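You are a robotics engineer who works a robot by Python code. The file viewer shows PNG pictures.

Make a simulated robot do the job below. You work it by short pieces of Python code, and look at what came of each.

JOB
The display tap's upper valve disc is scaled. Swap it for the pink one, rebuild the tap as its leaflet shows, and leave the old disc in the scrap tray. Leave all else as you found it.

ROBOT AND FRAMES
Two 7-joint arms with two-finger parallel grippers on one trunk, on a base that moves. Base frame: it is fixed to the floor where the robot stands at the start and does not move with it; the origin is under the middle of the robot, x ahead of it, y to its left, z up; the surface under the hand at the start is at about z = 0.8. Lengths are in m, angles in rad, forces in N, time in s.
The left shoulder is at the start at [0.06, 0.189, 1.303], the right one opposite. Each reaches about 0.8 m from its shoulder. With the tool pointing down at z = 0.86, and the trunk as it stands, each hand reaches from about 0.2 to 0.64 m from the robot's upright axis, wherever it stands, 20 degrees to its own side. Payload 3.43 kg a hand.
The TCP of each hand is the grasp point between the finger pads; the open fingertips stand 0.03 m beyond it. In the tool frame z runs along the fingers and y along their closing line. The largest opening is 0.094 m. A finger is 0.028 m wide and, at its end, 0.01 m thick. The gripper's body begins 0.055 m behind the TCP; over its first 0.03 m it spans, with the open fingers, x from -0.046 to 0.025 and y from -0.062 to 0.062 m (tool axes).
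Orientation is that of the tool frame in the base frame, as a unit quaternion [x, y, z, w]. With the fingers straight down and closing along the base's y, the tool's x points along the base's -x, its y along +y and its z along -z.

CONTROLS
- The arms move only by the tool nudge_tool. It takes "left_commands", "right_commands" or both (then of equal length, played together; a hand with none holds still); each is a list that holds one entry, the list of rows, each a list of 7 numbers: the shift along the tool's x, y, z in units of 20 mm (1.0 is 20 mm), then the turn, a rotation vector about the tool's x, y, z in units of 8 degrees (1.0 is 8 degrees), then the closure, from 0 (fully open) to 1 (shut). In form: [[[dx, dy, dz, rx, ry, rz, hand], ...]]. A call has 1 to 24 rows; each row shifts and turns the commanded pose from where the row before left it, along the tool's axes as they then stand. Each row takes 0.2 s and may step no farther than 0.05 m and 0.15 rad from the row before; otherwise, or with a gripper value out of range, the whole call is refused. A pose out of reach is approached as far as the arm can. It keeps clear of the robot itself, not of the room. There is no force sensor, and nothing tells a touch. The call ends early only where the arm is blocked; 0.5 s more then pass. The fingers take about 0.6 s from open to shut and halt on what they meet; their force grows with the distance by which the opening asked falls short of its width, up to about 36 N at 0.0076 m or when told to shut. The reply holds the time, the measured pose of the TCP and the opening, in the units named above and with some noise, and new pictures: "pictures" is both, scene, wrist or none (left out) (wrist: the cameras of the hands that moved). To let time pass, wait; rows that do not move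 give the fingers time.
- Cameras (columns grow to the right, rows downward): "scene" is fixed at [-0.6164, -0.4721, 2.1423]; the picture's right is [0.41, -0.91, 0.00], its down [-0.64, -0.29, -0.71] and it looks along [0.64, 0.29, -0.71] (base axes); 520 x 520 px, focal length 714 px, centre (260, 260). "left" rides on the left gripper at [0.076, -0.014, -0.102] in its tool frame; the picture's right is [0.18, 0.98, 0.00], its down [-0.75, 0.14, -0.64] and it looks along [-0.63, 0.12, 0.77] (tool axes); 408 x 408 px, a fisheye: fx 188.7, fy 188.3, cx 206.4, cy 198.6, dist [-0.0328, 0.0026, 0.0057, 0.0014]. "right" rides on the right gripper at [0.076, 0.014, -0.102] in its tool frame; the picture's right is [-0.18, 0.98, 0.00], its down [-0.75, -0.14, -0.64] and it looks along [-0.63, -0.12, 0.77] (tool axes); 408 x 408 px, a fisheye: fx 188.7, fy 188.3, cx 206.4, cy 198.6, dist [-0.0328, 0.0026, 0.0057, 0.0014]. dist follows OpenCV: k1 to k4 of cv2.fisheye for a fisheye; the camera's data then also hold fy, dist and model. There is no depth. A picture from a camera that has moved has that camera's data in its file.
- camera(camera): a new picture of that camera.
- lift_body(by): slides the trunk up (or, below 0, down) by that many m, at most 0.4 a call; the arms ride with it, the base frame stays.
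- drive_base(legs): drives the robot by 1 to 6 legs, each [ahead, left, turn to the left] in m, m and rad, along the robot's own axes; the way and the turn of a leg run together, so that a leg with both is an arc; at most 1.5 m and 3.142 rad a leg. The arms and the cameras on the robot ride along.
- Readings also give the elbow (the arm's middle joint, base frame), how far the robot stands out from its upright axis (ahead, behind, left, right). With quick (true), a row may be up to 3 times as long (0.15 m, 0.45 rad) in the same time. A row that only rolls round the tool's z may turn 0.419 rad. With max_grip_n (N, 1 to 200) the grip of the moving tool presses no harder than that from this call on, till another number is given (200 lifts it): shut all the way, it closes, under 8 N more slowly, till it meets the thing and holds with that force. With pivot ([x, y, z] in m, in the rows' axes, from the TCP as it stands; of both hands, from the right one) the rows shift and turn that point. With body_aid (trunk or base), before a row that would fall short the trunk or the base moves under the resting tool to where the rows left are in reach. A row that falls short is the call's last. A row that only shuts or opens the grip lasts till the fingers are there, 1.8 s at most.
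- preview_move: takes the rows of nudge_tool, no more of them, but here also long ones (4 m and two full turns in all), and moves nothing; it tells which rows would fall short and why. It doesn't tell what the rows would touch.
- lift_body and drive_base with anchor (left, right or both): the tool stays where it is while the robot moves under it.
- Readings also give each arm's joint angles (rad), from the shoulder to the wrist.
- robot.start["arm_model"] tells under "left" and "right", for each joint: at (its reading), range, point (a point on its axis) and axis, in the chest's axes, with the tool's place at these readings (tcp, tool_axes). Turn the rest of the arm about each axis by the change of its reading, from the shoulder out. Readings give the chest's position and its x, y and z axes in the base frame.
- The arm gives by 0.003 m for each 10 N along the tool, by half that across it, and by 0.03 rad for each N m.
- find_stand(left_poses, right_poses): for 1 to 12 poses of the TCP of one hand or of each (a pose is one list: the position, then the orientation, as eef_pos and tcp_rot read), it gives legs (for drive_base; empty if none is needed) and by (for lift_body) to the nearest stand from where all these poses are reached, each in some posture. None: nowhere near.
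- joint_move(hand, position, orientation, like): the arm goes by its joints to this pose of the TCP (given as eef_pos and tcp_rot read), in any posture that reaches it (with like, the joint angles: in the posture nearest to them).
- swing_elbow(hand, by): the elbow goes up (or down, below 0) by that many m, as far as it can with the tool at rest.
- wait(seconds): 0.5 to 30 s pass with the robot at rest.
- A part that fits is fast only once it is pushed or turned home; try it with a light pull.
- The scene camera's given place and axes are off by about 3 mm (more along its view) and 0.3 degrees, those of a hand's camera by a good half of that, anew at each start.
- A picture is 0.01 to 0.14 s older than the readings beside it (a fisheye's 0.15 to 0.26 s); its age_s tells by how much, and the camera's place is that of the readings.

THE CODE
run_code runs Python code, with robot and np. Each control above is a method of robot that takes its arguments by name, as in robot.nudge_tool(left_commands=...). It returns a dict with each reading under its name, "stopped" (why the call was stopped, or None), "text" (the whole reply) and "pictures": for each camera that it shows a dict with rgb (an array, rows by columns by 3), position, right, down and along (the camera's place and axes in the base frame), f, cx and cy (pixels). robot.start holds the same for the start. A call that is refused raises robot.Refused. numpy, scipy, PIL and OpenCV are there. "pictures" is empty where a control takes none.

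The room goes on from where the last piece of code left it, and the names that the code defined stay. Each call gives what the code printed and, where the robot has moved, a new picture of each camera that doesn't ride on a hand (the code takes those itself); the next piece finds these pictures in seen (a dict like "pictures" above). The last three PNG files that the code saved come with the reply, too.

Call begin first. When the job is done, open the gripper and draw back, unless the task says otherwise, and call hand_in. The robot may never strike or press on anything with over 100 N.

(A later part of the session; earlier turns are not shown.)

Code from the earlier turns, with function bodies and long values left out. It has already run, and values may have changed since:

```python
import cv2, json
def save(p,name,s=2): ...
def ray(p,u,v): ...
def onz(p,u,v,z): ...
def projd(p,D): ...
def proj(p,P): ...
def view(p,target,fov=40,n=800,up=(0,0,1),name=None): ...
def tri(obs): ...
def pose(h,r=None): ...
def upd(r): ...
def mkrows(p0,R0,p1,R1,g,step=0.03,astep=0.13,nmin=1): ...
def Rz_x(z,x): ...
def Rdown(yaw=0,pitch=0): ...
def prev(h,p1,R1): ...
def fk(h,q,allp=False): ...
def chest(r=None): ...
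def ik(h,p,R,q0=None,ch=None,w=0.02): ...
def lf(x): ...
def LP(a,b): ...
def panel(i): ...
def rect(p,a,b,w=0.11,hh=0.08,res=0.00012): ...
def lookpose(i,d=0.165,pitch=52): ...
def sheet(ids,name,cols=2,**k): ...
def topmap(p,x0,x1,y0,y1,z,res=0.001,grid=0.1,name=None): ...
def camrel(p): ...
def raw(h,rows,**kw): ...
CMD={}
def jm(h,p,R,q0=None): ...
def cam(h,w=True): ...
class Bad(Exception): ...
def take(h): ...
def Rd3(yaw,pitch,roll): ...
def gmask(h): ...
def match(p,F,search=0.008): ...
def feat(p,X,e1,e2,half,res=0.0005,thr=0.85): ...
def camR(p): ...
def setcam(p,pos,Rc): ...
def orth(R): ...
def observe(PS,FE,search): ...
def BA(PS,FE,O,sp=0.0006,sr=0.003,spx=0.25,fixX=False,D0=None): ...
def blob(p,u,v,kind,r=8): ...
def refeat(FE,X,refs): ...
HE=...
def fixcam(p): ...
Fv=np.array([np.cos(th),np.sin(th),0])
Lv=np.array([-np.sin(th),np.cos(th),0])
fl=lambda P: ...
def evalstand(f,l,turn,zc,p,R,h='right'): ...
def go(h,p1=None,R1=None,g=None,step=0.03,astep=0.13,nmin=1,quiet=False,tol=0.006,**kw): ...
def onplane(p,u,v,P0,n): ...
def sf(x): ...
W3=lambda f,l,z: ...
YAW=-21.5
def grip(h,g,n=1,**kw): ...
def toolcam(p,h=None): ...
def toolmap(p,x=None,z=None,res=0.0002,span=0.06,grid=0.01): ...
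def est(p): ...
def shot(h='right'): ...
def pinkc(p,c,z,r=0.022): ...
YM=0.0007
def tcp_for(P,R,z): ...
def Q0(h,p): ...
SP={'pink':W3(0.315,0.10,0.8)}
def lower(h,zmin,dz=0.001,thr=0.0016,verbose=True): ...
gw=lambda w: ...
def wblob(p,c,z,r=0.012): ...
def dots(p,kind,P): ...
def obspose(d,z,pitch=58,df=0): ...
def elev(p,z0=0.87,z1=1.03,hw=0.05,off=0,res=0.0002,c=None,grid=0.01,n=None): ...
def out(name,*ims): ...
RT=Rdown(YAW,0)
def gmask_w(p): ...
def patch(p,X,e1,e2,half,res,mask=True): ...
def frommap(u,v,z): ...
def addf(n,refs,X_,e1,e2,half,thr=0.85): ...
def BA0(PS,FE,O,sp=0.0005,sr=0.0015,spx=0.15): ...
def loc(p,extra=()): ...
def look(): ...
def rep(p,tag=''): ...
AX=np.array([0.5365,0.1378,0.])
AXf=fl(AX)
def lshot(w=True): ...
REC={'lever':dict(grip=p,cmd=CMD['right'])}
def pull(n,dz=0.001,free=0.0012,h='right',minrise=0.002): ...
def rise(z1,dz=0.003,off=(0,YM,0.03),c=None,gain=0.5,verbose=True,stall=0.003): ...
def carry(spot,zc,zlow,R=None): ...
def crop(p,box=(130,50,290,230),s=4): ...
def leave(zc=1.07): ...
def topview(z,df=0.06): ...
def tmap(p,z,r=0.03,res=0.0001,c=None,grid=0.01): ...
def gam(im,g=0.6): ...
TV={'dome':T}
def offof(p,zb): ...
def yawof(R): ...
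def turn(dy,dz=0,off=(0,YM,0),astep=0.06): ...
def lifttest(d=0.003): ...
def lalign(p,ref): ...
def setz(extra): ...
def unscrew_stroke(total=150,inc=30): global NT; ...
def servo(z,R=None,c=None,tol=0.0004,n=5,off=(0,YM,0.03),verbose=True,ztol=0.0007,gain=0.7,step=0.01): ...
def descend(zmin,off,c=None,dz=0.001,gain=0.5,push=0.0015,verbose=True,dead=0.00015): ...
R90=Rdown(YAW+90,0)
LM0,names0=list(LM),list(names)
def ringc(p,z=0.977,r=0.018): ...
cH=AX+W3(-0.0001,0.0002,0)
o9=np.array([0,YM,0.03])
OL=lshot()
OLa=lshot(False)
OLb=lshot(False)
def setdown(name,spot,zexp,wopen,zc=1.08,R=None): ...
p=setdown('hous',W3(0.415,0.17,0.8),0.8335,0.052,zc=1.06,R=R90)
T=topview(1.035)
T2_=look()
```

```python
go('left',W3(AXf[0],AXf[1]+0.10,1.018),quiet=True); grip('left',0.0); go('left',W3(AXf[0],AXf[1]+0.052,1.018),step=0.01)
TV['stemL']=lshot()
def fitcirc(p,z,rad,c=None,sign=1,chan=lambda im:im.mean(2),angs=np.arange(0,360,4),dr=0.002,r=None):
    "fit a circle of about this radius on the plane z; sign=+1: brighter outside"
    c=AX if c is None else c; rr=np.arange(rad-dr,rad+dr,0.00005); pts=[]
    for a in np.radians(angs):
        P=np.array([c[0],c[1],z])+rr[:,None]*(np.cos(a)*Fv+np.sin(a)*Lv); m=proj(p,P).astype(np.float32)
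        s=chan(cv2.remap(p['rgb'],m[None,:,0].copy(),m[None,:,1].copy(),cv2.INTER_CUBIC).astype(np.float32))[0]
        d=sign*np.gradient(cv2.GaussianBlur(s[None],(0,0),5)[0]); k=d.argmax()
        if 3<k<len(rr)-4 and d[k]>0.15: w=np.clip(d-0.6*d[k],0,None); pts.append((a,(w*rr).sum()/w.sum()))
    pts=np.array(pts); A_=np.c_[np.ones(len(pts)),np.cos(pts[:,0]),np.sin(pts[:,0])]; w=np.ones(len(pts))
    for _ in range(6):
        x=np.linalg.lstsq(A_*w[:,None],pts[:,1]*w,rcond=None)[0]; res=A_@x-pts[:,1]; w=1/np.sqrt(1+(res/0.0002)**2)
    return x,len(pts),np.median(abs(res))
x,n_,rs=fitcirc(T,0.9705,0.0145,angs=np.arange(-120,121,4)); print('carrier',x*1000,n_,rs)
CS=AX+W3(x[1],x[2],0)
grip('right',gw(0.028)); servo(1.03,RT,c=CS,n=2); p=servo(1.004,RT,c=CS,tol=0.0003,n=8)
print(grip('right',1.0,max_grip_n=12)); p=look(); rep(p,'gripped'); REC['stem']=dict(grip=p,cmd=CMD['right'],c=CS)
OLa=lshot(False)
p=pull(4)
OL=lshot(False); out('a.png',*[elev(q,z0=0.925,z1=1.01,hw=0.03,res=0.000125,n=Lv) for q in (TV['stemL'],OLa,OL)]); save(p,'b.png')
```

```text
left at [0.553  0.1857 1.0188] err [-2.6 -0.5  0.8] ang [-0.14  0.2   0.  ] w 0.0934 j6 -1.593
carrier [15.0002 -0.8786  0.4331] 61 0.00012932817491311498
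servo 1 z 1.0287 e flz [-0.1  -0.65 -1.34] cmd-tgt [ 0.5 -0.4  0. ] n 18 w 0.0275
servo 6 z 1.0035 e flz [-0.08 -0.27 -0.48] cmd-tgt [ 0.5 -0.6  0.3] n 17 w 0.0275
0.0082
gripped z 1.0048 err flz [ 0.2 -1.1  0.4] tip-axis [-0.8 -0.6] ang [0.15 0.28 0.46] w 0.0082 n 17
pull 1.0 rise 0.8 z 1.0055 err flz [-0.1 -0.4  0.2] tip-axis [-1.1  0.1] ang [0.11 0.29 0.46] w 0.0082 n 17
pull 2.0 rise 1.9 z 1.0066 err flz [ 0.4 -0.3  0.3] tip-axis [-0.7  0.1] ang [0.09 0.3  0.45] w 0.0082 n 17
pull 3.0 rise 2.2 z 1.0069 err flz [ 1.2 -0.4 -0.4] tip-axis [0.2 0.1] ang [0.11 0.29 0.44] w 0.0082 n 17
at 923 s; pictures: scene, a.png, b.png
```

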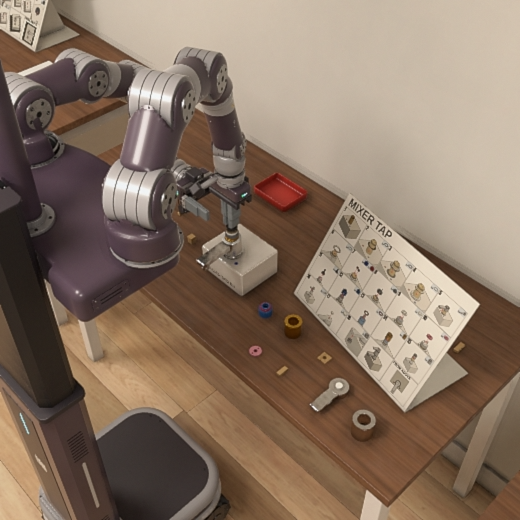

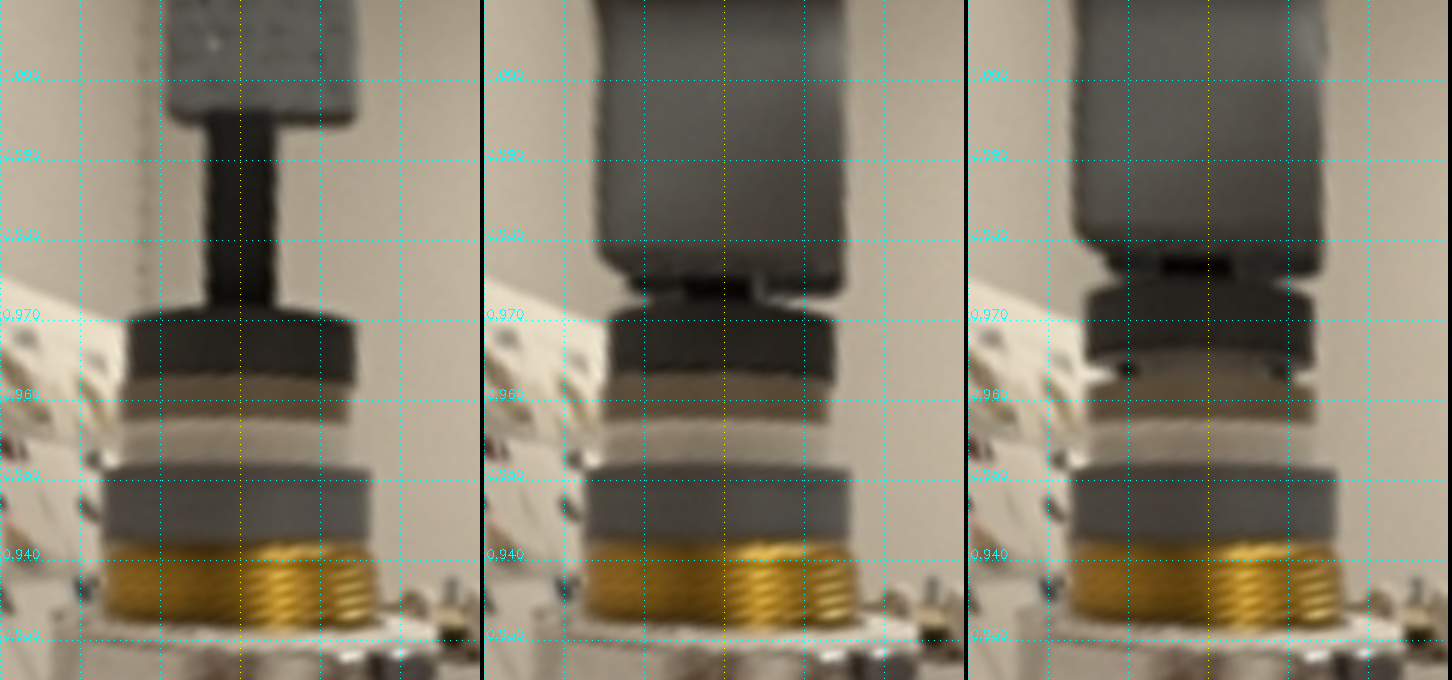

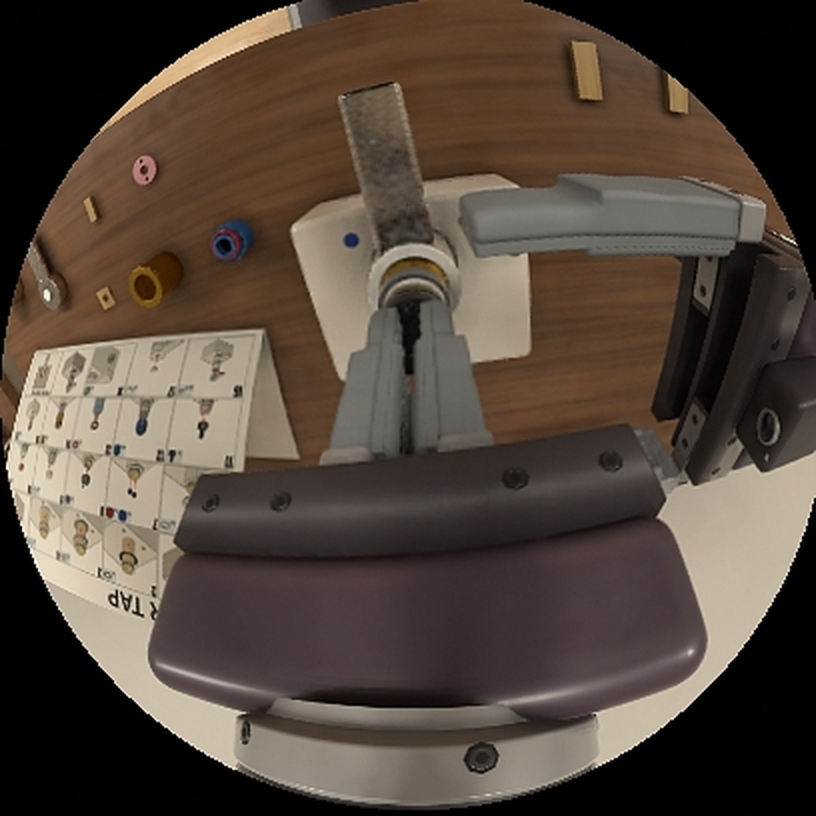

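```python
cS=AX+W3(-0.0008,0.0001,0)
p=rise(1.014,dz=0.002,off=(0,YM,0.03),c=cS,gain=0.5); OLa=lshot(False)
p=rise(1.03,dz=0.005,off=(0,YM,0.03),c=cS,gain=0.5,verbose=False); rep(p); OL=lshot(False); REC['stem']['held']=p; REC['stem']['heldL']=OL
out('a.png',*[gam(elev(q,z0=0.935,z1=1.01,hw=0.025,res=0.0001,n=Lv,grid=0.005),0.7) for q in (OLa,OL)])
```

```text
z 1.0085 err flz [ 1.5 -1.  -0.9] tip-axis [-0.  -0.5] ang [0.03 0.26 0.42] w 0.0082 n 18
 z 1.0111 err flz [ 1.4 -0.6 -0.2] tip-axis [-0.5  0.2] ang [0.09 0.29 0.44] w 0.0082 n 18
 z 1.0130 err flz [ 0.9 -1.7 -0.4] tip-axis [-1.1 -0.9] ang [0.1  0.29 0.44] w 0.0082 n 18
 z 1.0146 err flz [ 1.6 -0.8 -0.7] tip-axis [-0.3  0.4] ang [0.03 0.29 0.42] w 0.0082 n 18
 z 1.0312 err flz [ 0.5 -0.9  0.8] tip-axis [-1.5  0.4] ang [0.1  0.25 0.46] w 0.0082 n 18
at 931 s; pictures: scene, a.png
```

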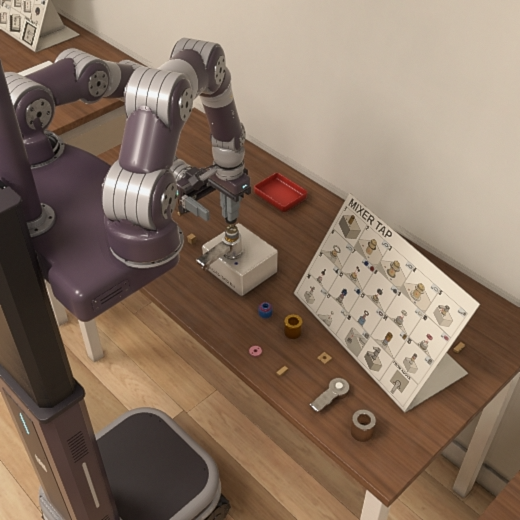

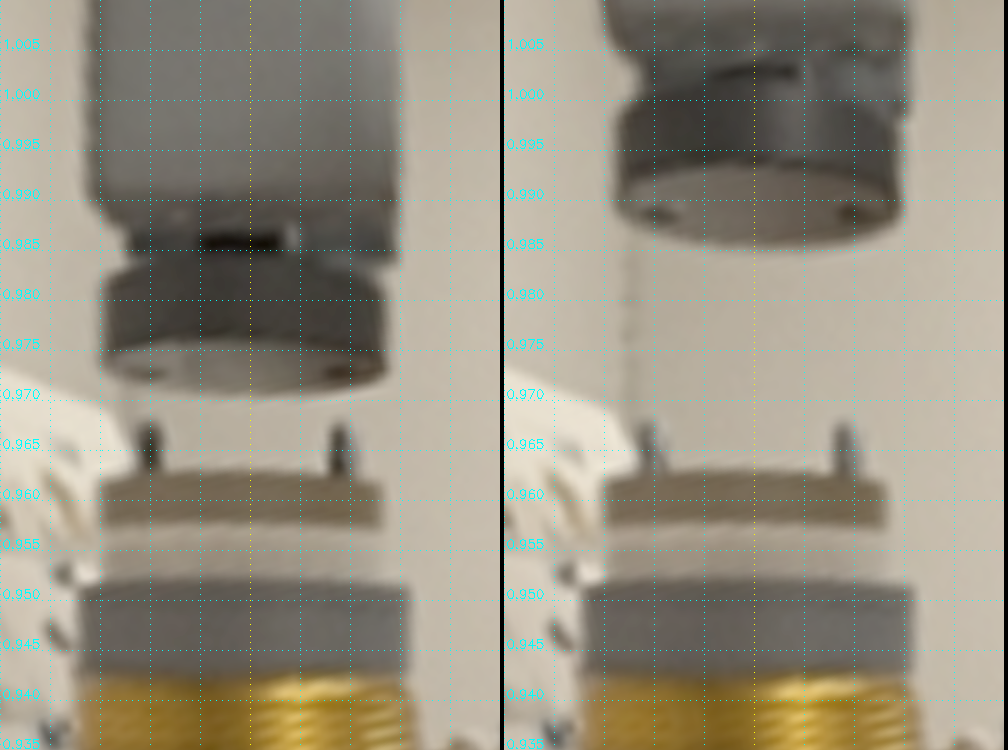

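```python
p=setdown('stem',W3(0.315,0.185,0.8),0.8425,0.030,zc=1.06); save(REC['stem']['rel'],'b.png')
leave(); grip('right',gw(0.05)); go('right',W3(0.42,0.28,1.06),quiet=True)
go('left',W3(AXf[0],AXf[1]+0.10,1.018),quiet=True)
T=topview(1.03,df=0.07); TV['old']=T; print(T['nlm'])
go('right',tcp_for(AX,RT,1.02),quiet=True); T2_=look(); TV['old2']=T2_
out('a.png',gam(tmap(T,0.962,r=0.021,res=0.00007),0.8),gam(tmap(T2_,0.962,r=0.021,res=0.00007),0.8)); save(T2_,'c.png')
```

```text
right at [0.3636 0.0531 0.851 ] err [ 3.  -2.9  0.5] ang [0.13 0.09 0.41] w 0.0081 j6 -0.202
  cmd z 0.8445  z 0.8448 err [ 2.8 -1.1  0.3] ang [0.21 0.11 0.45] 0.0081
  cmd z 0.8435  z 0.8442 err [ 2.5 -2.6  0.7] ang [0.13 0.21 0.41] 0.0081
  cmd z 0.8425  z 0.8430 err [ 1.4 -1.7  0.5] ang [0.12 0.22 0.41] 0.0081
  cmd z 0.8415  z 0.8430 err [ 1.4 -1.7  1.5] ang [0.12 0.22 0.41] 0.0081
hit True
19
at 953 s; pictures: scene, b.png, a.png, c.png
```

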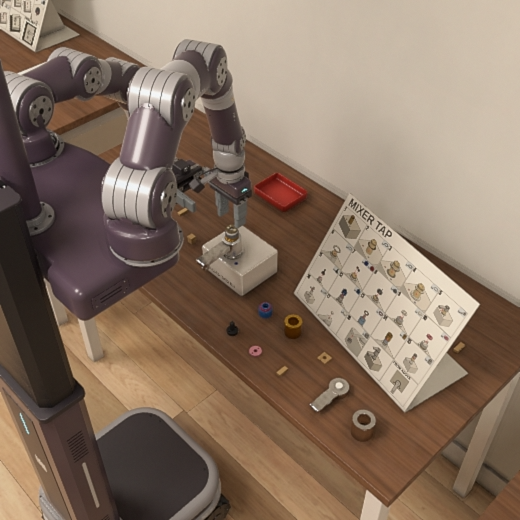

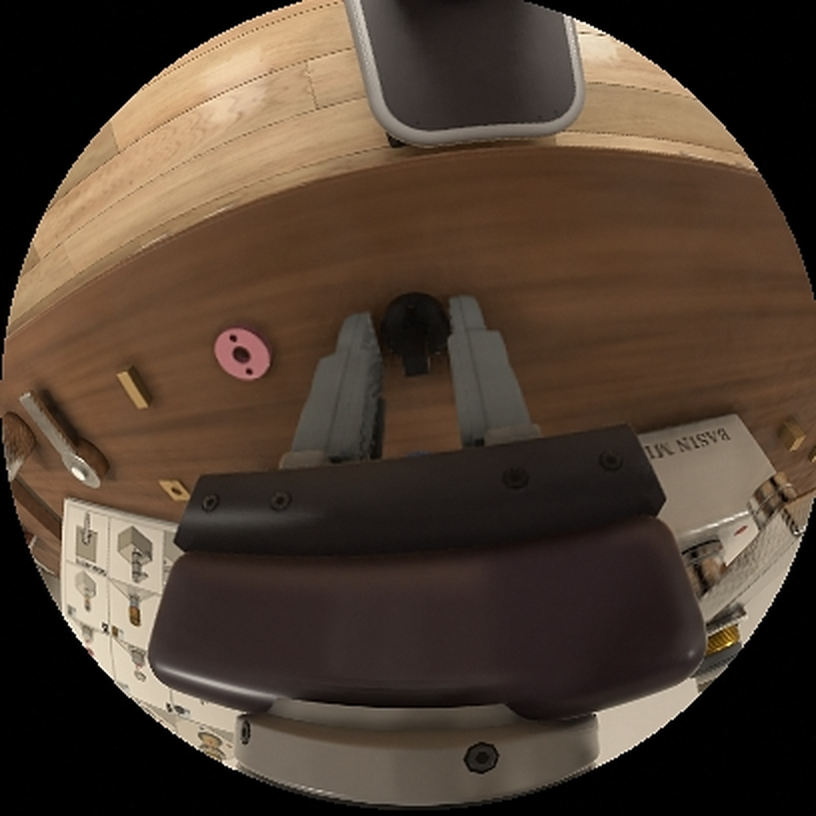

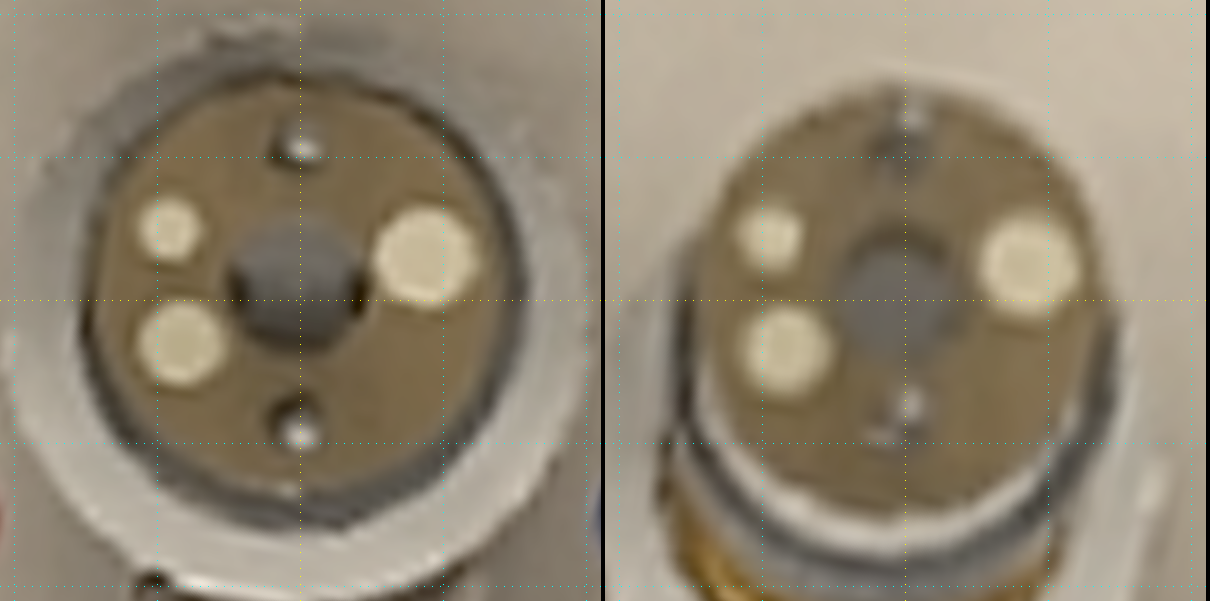

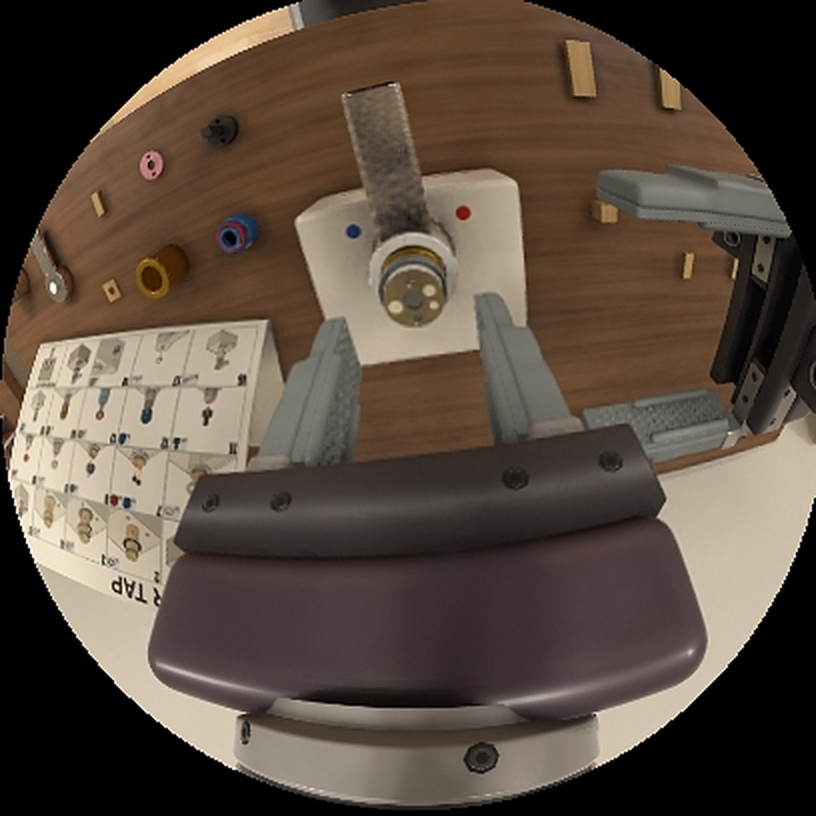

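```python
go('left',W3(AXf[0],AXf[1]+0.085,1.018),quiet=True)
x,n_,rs=fitcirc(T,0.962,0.0148,sign=-1,chan=lambda im:(im[...,0]-im[...,2])*3); print('old disc',x*1000,n_,rs)
x2,n_,rs=fitcirc(T2_,0.962,0.0148,sign=-1,chan=lambda im:(im[...,0]-im[...,2])*3,angs=np.arange(-100,101,4)); print('old disc',x2*1000,n_,rs)
CD=AX+W3(x[1],x[2],0)
grip('right',gw(0.046)); servo(1.0,RT,c=CD,n=2); p=servo(0.9883,RT,c=CD,tol=0.0003,ztol=0.0004,n=10)
OL=lshot(False); TV['oldL']=OL
out('a.png',gam(elev(OL,z0=0.935,z1=0.985,hw=0.025,res=0.0001,n=Lv,grid=0.005,off=0.015),0.7),gam(elev(OL,z0=0.935,z1=0.985,hw=0.025,res=0.0001,n=Lv,grid=0.005,off=0.023),0.7),gam(crop(p,(165,115,250,195),7),0.8)); print(OL['position'])
```

```text
old disc [14.2937  0.9253  0.1983] 90 9.790570349293547e-05
old disc [14.1745  0.7104  0.3309] 47 0.00013331909124052362
servo 1 z 0.9990 e flz [-0.12 -0.43 -1.  ] cmd-tgt [-0.9 -0.1  0. ] n 18 w 0.0457
servo 2 z 0.9885 e flz [ 0.16 -0.24  0.2 ] cmd-tgt [-0.5 -0.3  1.3] n 18 w 0.0457
[0.5901 0.3202 0.9448]
at 960 s; pictures: scene, a.png
```

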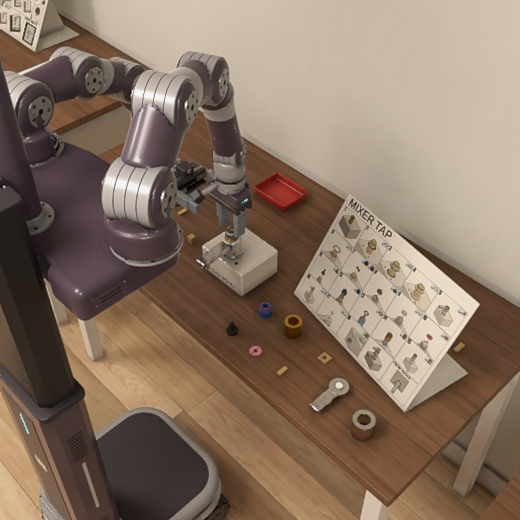

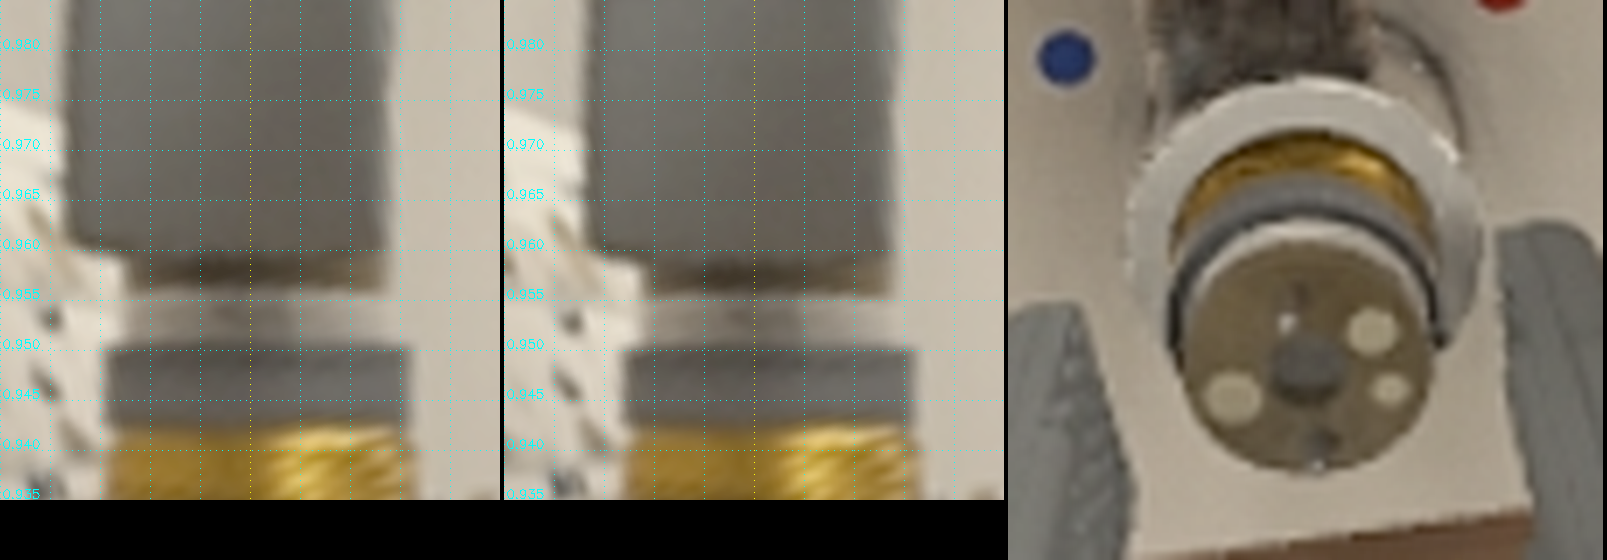

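```python
p=servo(0.9877,RT,c=CD,tol=0.0003,ztol=0.0004,n=10)
print(grip('right',1.0,max_grip_n=12)); p=look(); rep(p,'gripped'); REC['old']=dict(grip=p,cmd=CMD['right'],c=CD)
OLa=lshot(False)
p=pull(4,minrise=0.0015)
OL=lshot(False)
out('a.png',*[gam(elev(q,z0=0.935,z1=0.985,hw=0.025,res=0.0001,n=Lv,grid=0.005,off=0.015),0.7) for q in (OLa,OL)],gam(crop(p,(165,115,250,195),7),0.8))
```

```text
servo 1 z 0.9873 e flz [-0.02  0.24 -0.38] cmd-tgt [ 0.7 -0.1  1.2] n 18 w 0.0457
0.0279
gripped z 0.9880 err flz [-0.3 -0.3 -0.9] tip-axis [ 0.5 -0.1] ang [-0.15  0.17  0.37] w 0.0279 n 18
pull 1.0 rise 1.1 z 0.9892 err flz [ 0.2  0.  -0.7] tip-axis [1.1 0.1] ang [-0.14  0.18  0.36] w 0.0279 n 18
pull 2.0 rise 2.3 z 0.9904 err flz [ 0.6  0.1 -0.5] tip-axis [1.4 0.2] ang [-0.12  0.22  0.37] w 0.0279 n 18
at 967 s; pictures: scene, a.png
```

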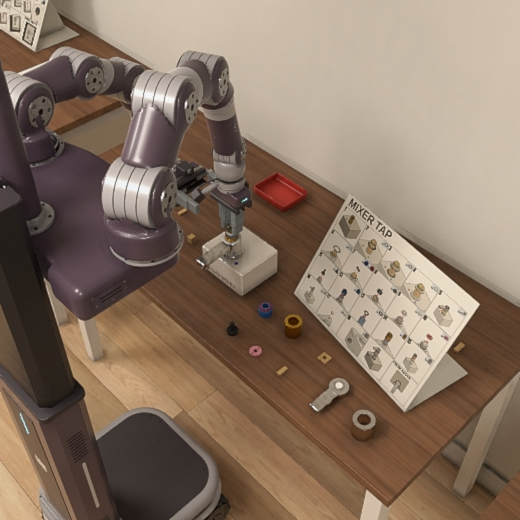

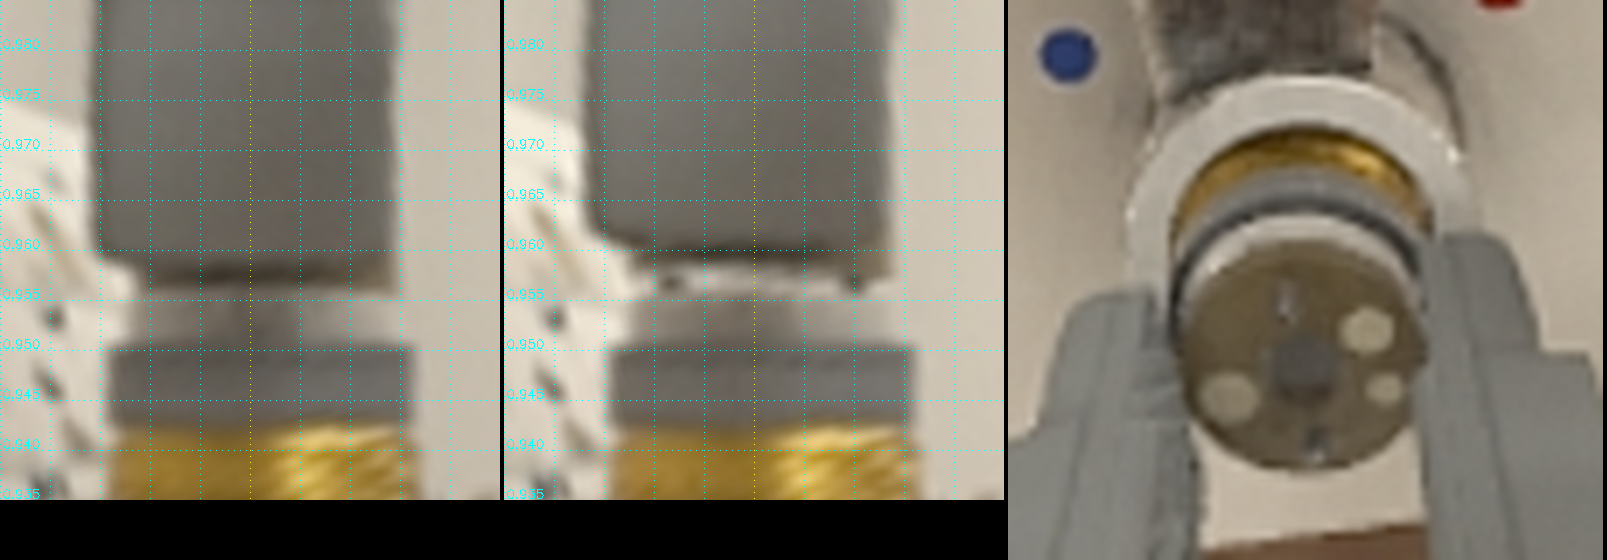

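```python
cD=AX+W3(0.0005,0.0,0)
go('right',CMD['right'][0]-W3(0.0006,0,0),quiet=True)
p=rise(1.002,dz=0.0015,off=(0,YM,0.03),c=cD,gain=0.5); OLa=lshot(False)
p=rise(1.012,dz=0.005,off=(0,YM,0.03),c=cD,gain=0.5,verbose=False); OL=lshot(False); REC['old']['held']=p; TV['pinsL']=OL
out('a.png',*[gam(elev(q,z0=0.935,z1=0.99,hw=0.025,res=0.0001,n=Lv,grid=0.005),0.7) for q in (OLa,OL)],gam(crop(p,(165,115,250,195),7),0.8))
```

```text
z 0.9918 err flz [-0.1 -0.2 -0.6] tip-axis [ 0.2 -0.2] ang [-0.12  0.21  0.36] w 0.0279 n 18
 z 0.9928 err flz [ 0.1 -0.1 -1.1] tip-axis [0.5 0. ] ang [-0.13  0.16  0.36] w 0.0279 n 18
 z 0.9941 err flz [ 0.4 -0.2 -1.3] tip-axis [ 0.8 -0.1] ang [-0.1   0.2   0.38] w 0.0279 n 18
 z 0.9958 err flz [ 1.   0.1 -1.1] tip-axis [1.3 0.2] ang [-0.09  0.2   0.39] w 0.0279 n 18
 z 0.9968 err flz [ 0.5  0.4 -1.6] tip-axis [0.4 0.5] ang [-0.13  0.17  0.36] w 0.0279 n 18
 z 0.9977 err flz [ 0.6  0.8 -2.1] tip-axis [0.6 0.6] ang [-0.15  0.15  0.37] w 0.0279 n 18
 z 1.0000 err flz [ 0.4  0.3 -1.4] tip-axis [ 0.3 -0.1] ang [-0.11  0.18  0.38] w 0.0279 n 19
 z 1.0018 err flz [ 1.1 -0.5 -1. ] tip-axis [ 1.2 -0.9] ang [-0.11  0.17  0.37] w 0.0282 n 19
at 979 s; pictures: scene, a.png
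```

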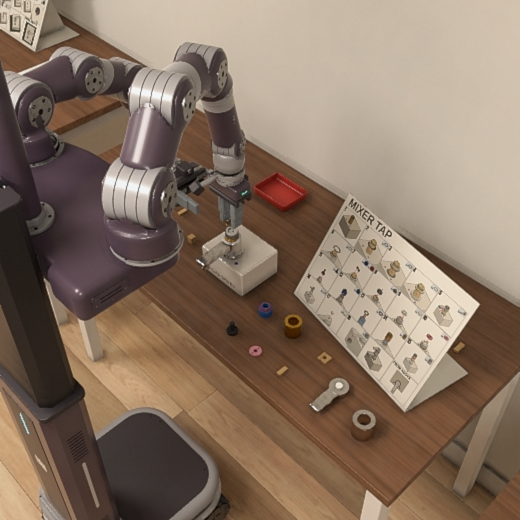

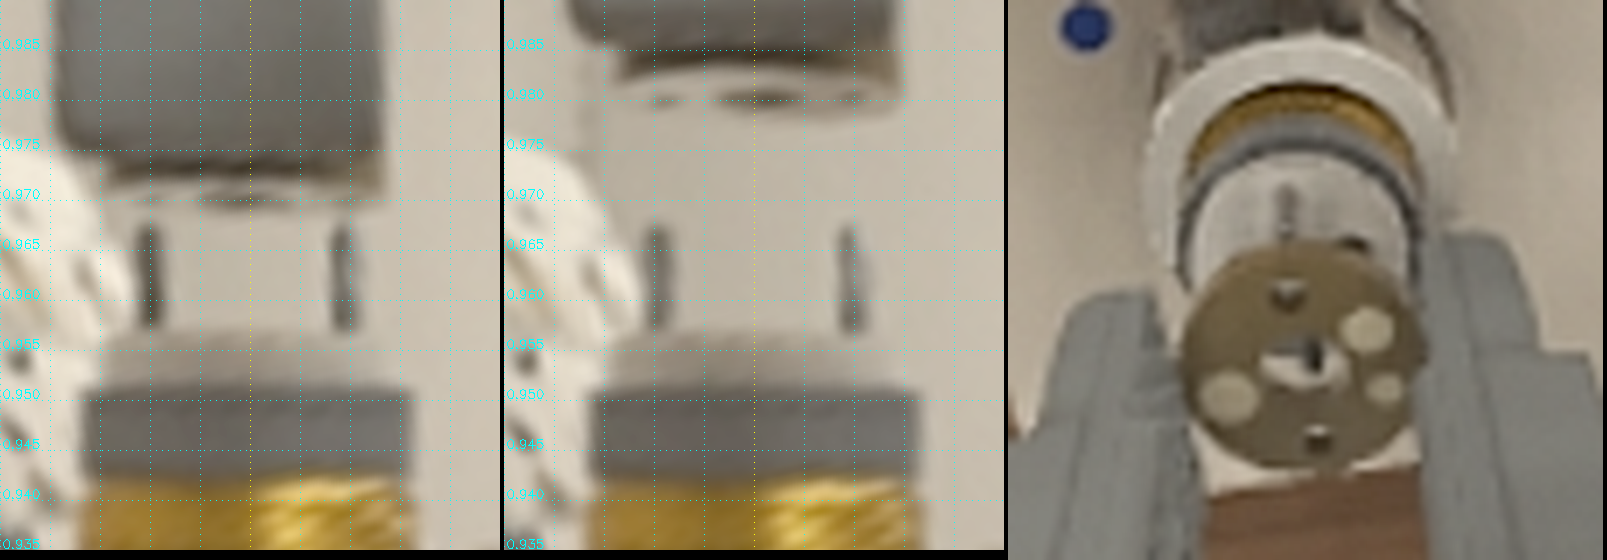

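```python
p=setdown('old',W3(0.30,-0.045,0.8),0.8312,0.046,zc=1.05); save(REC['old']['rel'],'b.png')
leave(); go('right',W3(0.42,0.28,1.05),quiet=True)
PV=[topview(1.022,df=0.076),topview(1.022,df=0.06)]
go('right',tcp_for(AX,RT,1.01),quiet=True); PV.append(look()); print([q['nlm'] for q in PV])
out('a.png',*[gam(tmap(q,z,r=0.02,res=0.00007,grid=0.005),1.0) for q,z in zip(PV,(0.9675,0.957,0.9675))])
```

```text
right at [ 0.2653 -0.1548  0.8405] err [ 2.9 -2.3  1.3] ang [-0.09  0.13  0.41] w 0.0282 j6 0.005
  cmd z 0.8332  z 0.8354 err [ 1.6 -1.7  2.2] ang [-0.08  0.08  0.4 ] 0.0282
  cmd z 0.8322  z 0.8336 err [ 1.6 -1.2  1.4] ang [-0.04  0.16  0.37] 0.0282
  cmd z 0.8312  z 0.8342 err [ 1.9 -1.5  3. ] ang [-0.04  0.08  0.44] 0.0282
hit True
[19, 19, 20]
at 1003 s; pictures: scene, b.png, a.png
```

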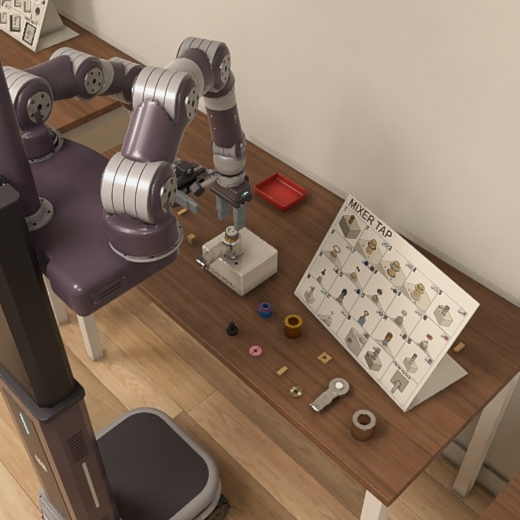

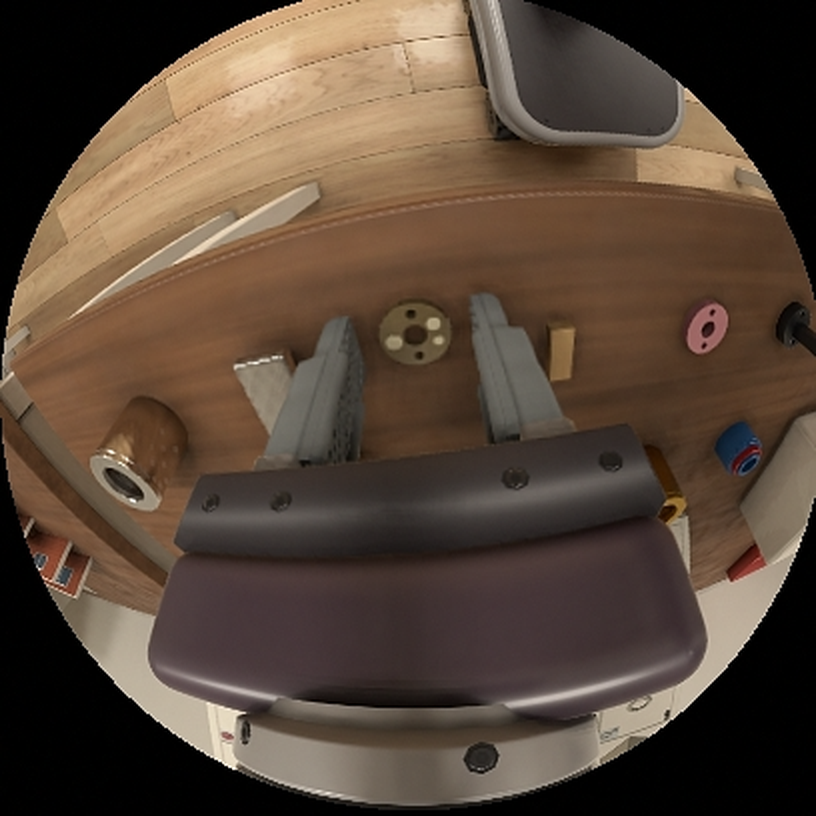

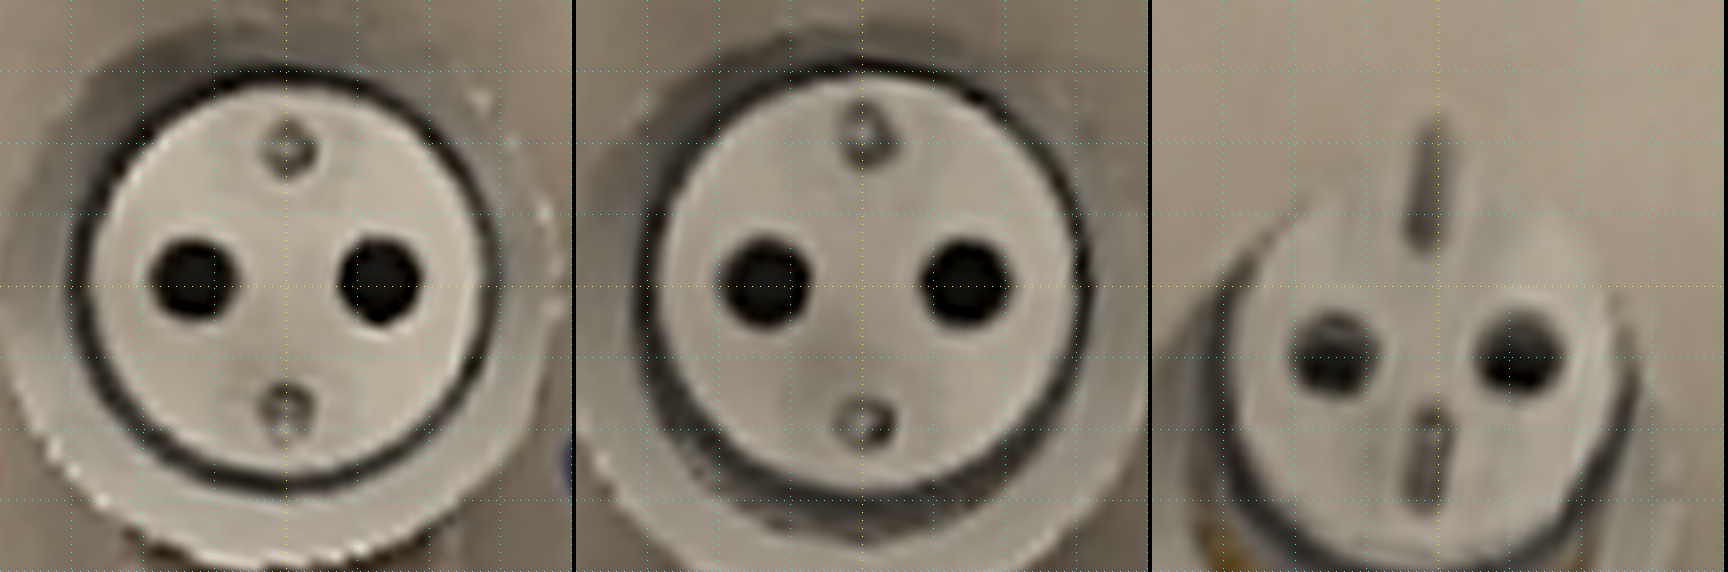

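```python
CP_=AX+W3(0.00045,0.0,0)
def lower(h,zmin,dz=0.001,thr=0.0016,verbose=True):
    "step down until the readings freeze (tool does not move) twice or with some load"
    log=[]
    while CMD[h][0][2]-dz>=zmin-1e-6:
        go(h,CMD[h][0]-[0,0,dz],quiet=True,tol=0.012); p=shot(h); e=p['P']-CMD[h][0]; log.append(p)
        if verbose: print('  cmd z %.4f  z %.4f'%(CMD[h][0][2],p['P'][2]),'err',(e*1000).round(1),p['w'])
        fr=[np.abs(a['P']-b['P']).max()<0.00035 for a,b in zip(log[:-1],log[1:])]
        if fr and fr[-1] and (e[2]>thr+0.0006 or len(fr)>1 and fr[-2]): return p,True
        if e[2]>0.004: return p,True
    return p,False
def darkspot(p,P,r=0.0032,chan=lambda im:-im[...,0]):
    res=0.00005; im=tmap(p,P[2],r=r,res=res,c=P,grid=0).astype(float); w=chan(im); g=np.arange(r,-r,-res)[:w.shape[0]]; Lg,Fg=np.meshgrid(g,g)
    ring=np.hypot(Fg,Lg); w=w-np.median(w[(ring>0.85*r)&(ring<r)]); w=np.clip(w-0.35*w[ring<r].max(),0,None)*(ring<r)
    return np.array(P)+W3((w*Fg).sum()/w.sum(),(w*Lg).sum()/w.sum(),0)
def pinkpose(p,c,z,ang=0):
    for _ in range(2):
        x,n_,rs=fitcirc(p,z,0.0147,c=c,sign=-1,chan=lambda im:im[...,2]*1.5,angs=np.r_[-110:111:4],dr=0.003); c=np.array([c[0],c[1],z])+W3(x[1],x[2],0)
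    hs=[]
    for s_ in(1,-1):
        h_=c+s_*0.01*W3(np.cos(ang),np.sin(ang),0)
        for _ in range(2): h_=darkspot(p,h_)
        hs.append(h_)
    d=fl(hs[0]-hs[1]); return c,x[0],(hs[0]+hs[1])/2,np.degrees(np.arctan2(d[1],d[0])),np.linalg.norm(d)
def approach(spot,z,R=None):
    R=RT if R is None else R
    go('right',[*CMD['right'][0][:2],max(1.06,CMD['right'][0][2])],quiet=True); go('right',W3(0.40,0.17,1.06),R,quiet=True)
    go('right',tcp_for(spot,R,0.96),quiet=True); go('right',tcp_for(spot,R,z),quiet=True,step=0.015)
grip('right',gw(0.046)); c0=np.array([0.3303,-0.023,0.805])
approach(c0+W3(0.05,-0.0147,0),0.885); pa=shot(); print(pinkpose(pa,c0,0.805))
go('right',tcp_for(c0,RT,0.885),quiet=True); go('right',tcp_for(c0,RT,0.845),quiet=True,step=0.01); pb=shot(); print(pinkpose(pb,c0,0.805),pb['P'])
out('a.png',tmap(pa,0.805,r=0.02,res=0.00007,c=c0),tmap(pb,0.805,r=0.02,res=0.00007,c=c0))
```

```text
(array([ 0.3308, -0.022 ,  0.805 ]), np.float64(0.014560687766137793), array([ 0.3307, -0.0221,  0.805 ]), np.float64(0.38097067817049096), np.float64(0.0193271236427409))
(array([ 0.3296, -0.0229,  0.805 ]), np.float64(0.014596449643167479), array([ 0.3296, -0.0229,  0.805 ]), np.float64(0.1271894057413711), np.float64(0.019829642457376884)) [ 0.3289 -0.0263  0.8453]
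at 1012 s; pictures: scene, a.png
```

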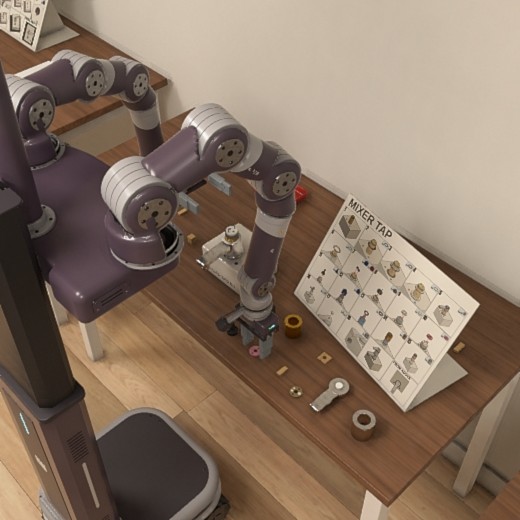

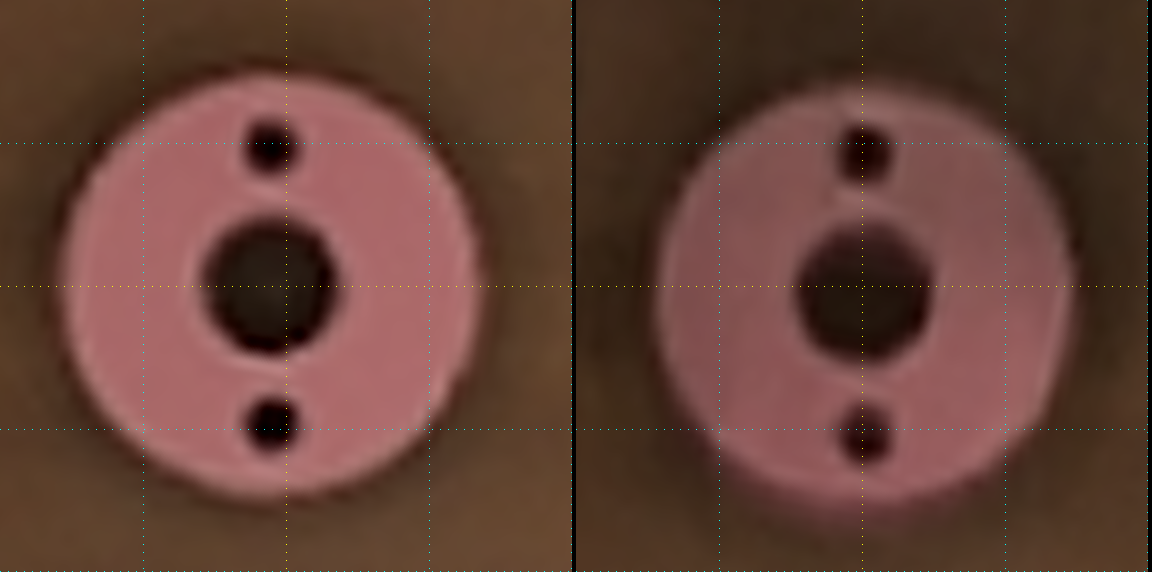

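```python
def tservo(meas,z,off=(0,YM,0.03),tol=0.0004,ztol=0.0005,n=7,gain=0.7):
    for i in range(n):
        p=shot(); c=meas(p); e=p['P']+p['Rt']@np.array(off)-c; e[2]=p['P'][2]-z
        if np.hypot(*e[:2])<tol and abs(e[2])<ztol or i==n-1: break
        d=-gain*e
        if abs(e[2])>0.003: d[2]=-(e[2]-0.001*np.sign(e[2]))
        elif abs(e[2])<0.6*ztol: d[2]=0
        go('right',CMD['right'][0]+d,quiet=True,step=0.006,tol=0.008)
    print('tservo',i,'z %.4f'%p['P'][2],'e flz',(fl(e)*1000).round(2),'cmd-P',(fl(CMD['right'][0]-p['P'])*1000).round(1)); return p
c0=np.array([0.3298,-0.0228,0.805])
p=tservo(lambda p:pinkpose(p,c0,0.805)[0],0.8309)
print(grip('right',1.0,max_grip_n=15)); p=shot(); print(p['P'],p['w']); REC['pink']=dict(grip=p)
def inhand_pink(p,zt):
    "disc pose in the tool frame, by a virtual camera for a hand standing exactly at the tap pose"
    t,Rc=HE['right']; P=np.array([AX[0],AX[1],1.0]); q=setcam(p,P+RT@t,RT@Rc)
    c,r_,hm,an,sp_=pinkpose(q,np.array([AX[0],AX[1],1.0-zt]),1.0-zt)
    return (RT.T@(c-P)*1000).round(2),round(r_*1000,2),(RT.T@(hm-P)*1000).round(2),round(an,2),round(sp_*1000,2),q
print(inhand_pink(p,0.026)[:5])
go('right',CMD['right'][0]+[0,0,0.004],quiet=True,step=0.002); p2=shot(); print(inhand_pink(p2,0.026)[:5])
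go('right',CMD['right'][0]+[0,0,0.04],quiet=True,step=0.01); p3=shot(); print(inhand_pink(p3,0.026)[:5],p3['w'])
out('a.png',*[gam(tmap(inhand_pink(q,0.026)[5],1.0-0.026,r=0.02,res=0.00007,grid=0.005),0.7) for q in (p,p3)],gam(tmap(setcam(REC['old']['held'],np.array([AX[0],AX[1],1.0])+RT@HE['right'][0],RT@HE['right'][1]),1.0-0.026,r=0.02,res=0.00007,grid=0.005),0.7))
```

```text
tservo 6 z 0.8304 e flz [ 0.5  -0.32 -0.46] cmd-P [-1.1  1.9  0.1]
0.0275
[ 0.3307 -0.0228  0.8304] 0.0275
(array([-1.09,  0.34, 26.  ]), np.float64(13.93), array([-0.05,  0.55, 26.  ]), np.float64(0.17), np.float64(19.85))
(array([-1.41,  0.15, 26.  ]), np.float64(13.67), array([-0.06,  0.52, 26.  ]), np.float64(0.28), np.float64(19.86))
(array([-1.49,  0.38, 26.  ]), np.float64(13.5), array([-0.3,  0.5, 26. ]), np.float64(1.38), np.float64(19.9)) 0.0275
at 1025 s; pictures: scene, a.png
```

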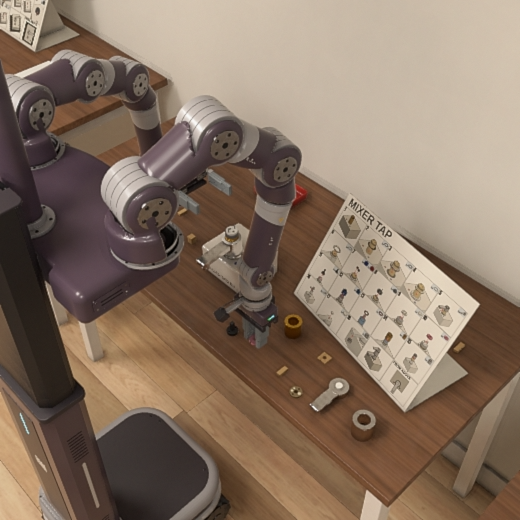

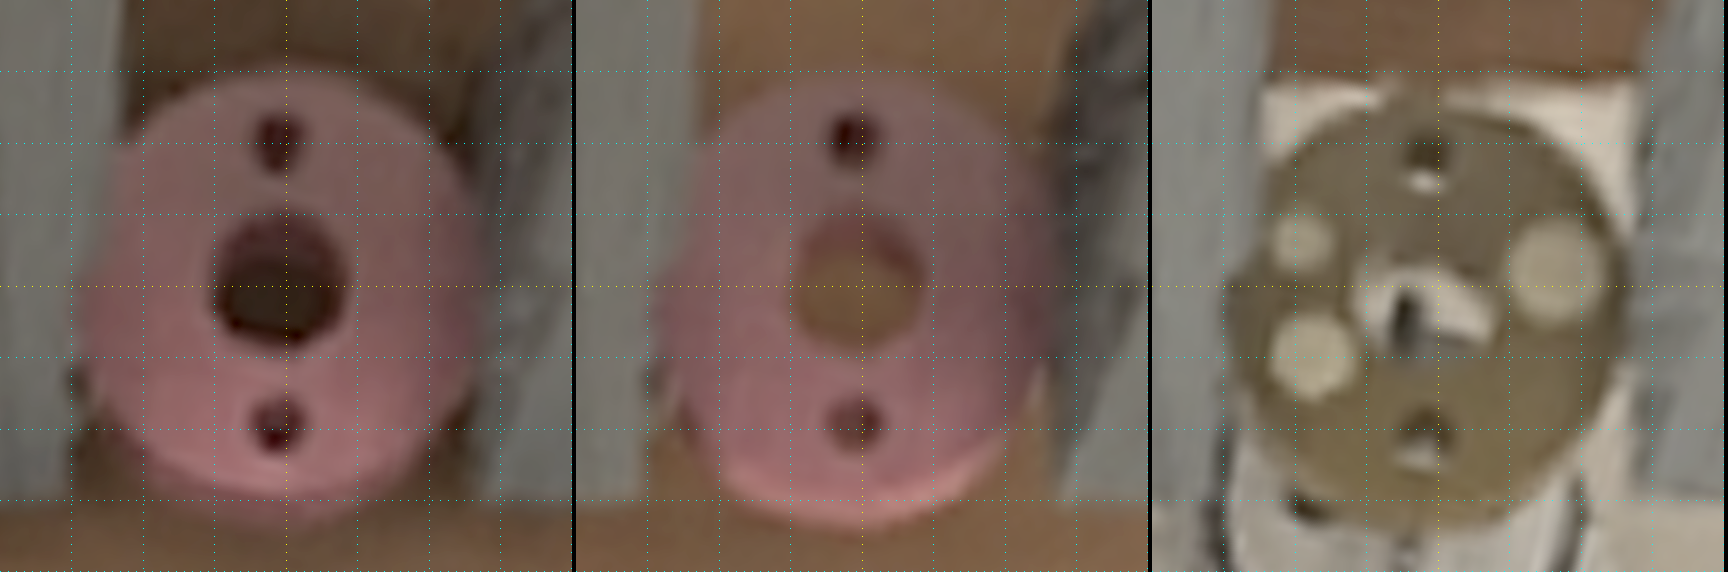

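```python
def totap(z,R=None,zc=1.07):
    R=RT if R is None else R
    q=fl(CMD['right'][0]); go('right',W3(q[0],q[1],max(0.93,q[2])),quiet=True,step=0.02); go('right',W3(q[0],q[1],0.97),quiet=True)
    go('right',W3(0.40,0.17,zc),R,quiet=True); go('right',tcp_for(AX,R,zc),quiet=True,tol=0.008)
oP=np.array([0.0002,0.00055,0.0304]); RP=Rdown(YAW-0.7,0)
totap(1.02,RP,zc=1.05); servo(1.012,RP,c=CP_,off=oP,n=3); p=servo(1.0015,RP,c=CP_,off=oP,tol=0.00025,n=8); print(yawof(p['Rt'])-YAW,inhand_pink(p,0.026)[:5])
OL=lshot(False)
out('a.png',gam(elev(OL,z0=0.945,z1=0.985,hw=0.022,res=0.00007,n=Lv,grid=0.005),0.7),gam(tmap(p,p['P'][2]-0.0254,r=0.022,res=0.00007,grid=0.005),0.7))
```

```text
servo 1 z 1.0122 e flz [-0.02 -0.4   0.25] cmd-tgt [0.3 0.4 0. ] n 20 w 0.0275
servo 2 z 1.0012 e flz [ 0.03  0.14 -0.32] cmd-tgt [0.1 0.1 0.9] n 19 w 0.0275
-0.2513290246913833 (array([-5.02,  1.17, 26.  ]), np.float64(13.7), array([-4.36,  0.88, 26.  ]), np.float64(-3.18), np.float64(12.64))
at 1037 s; pictures: scene, a.png
```

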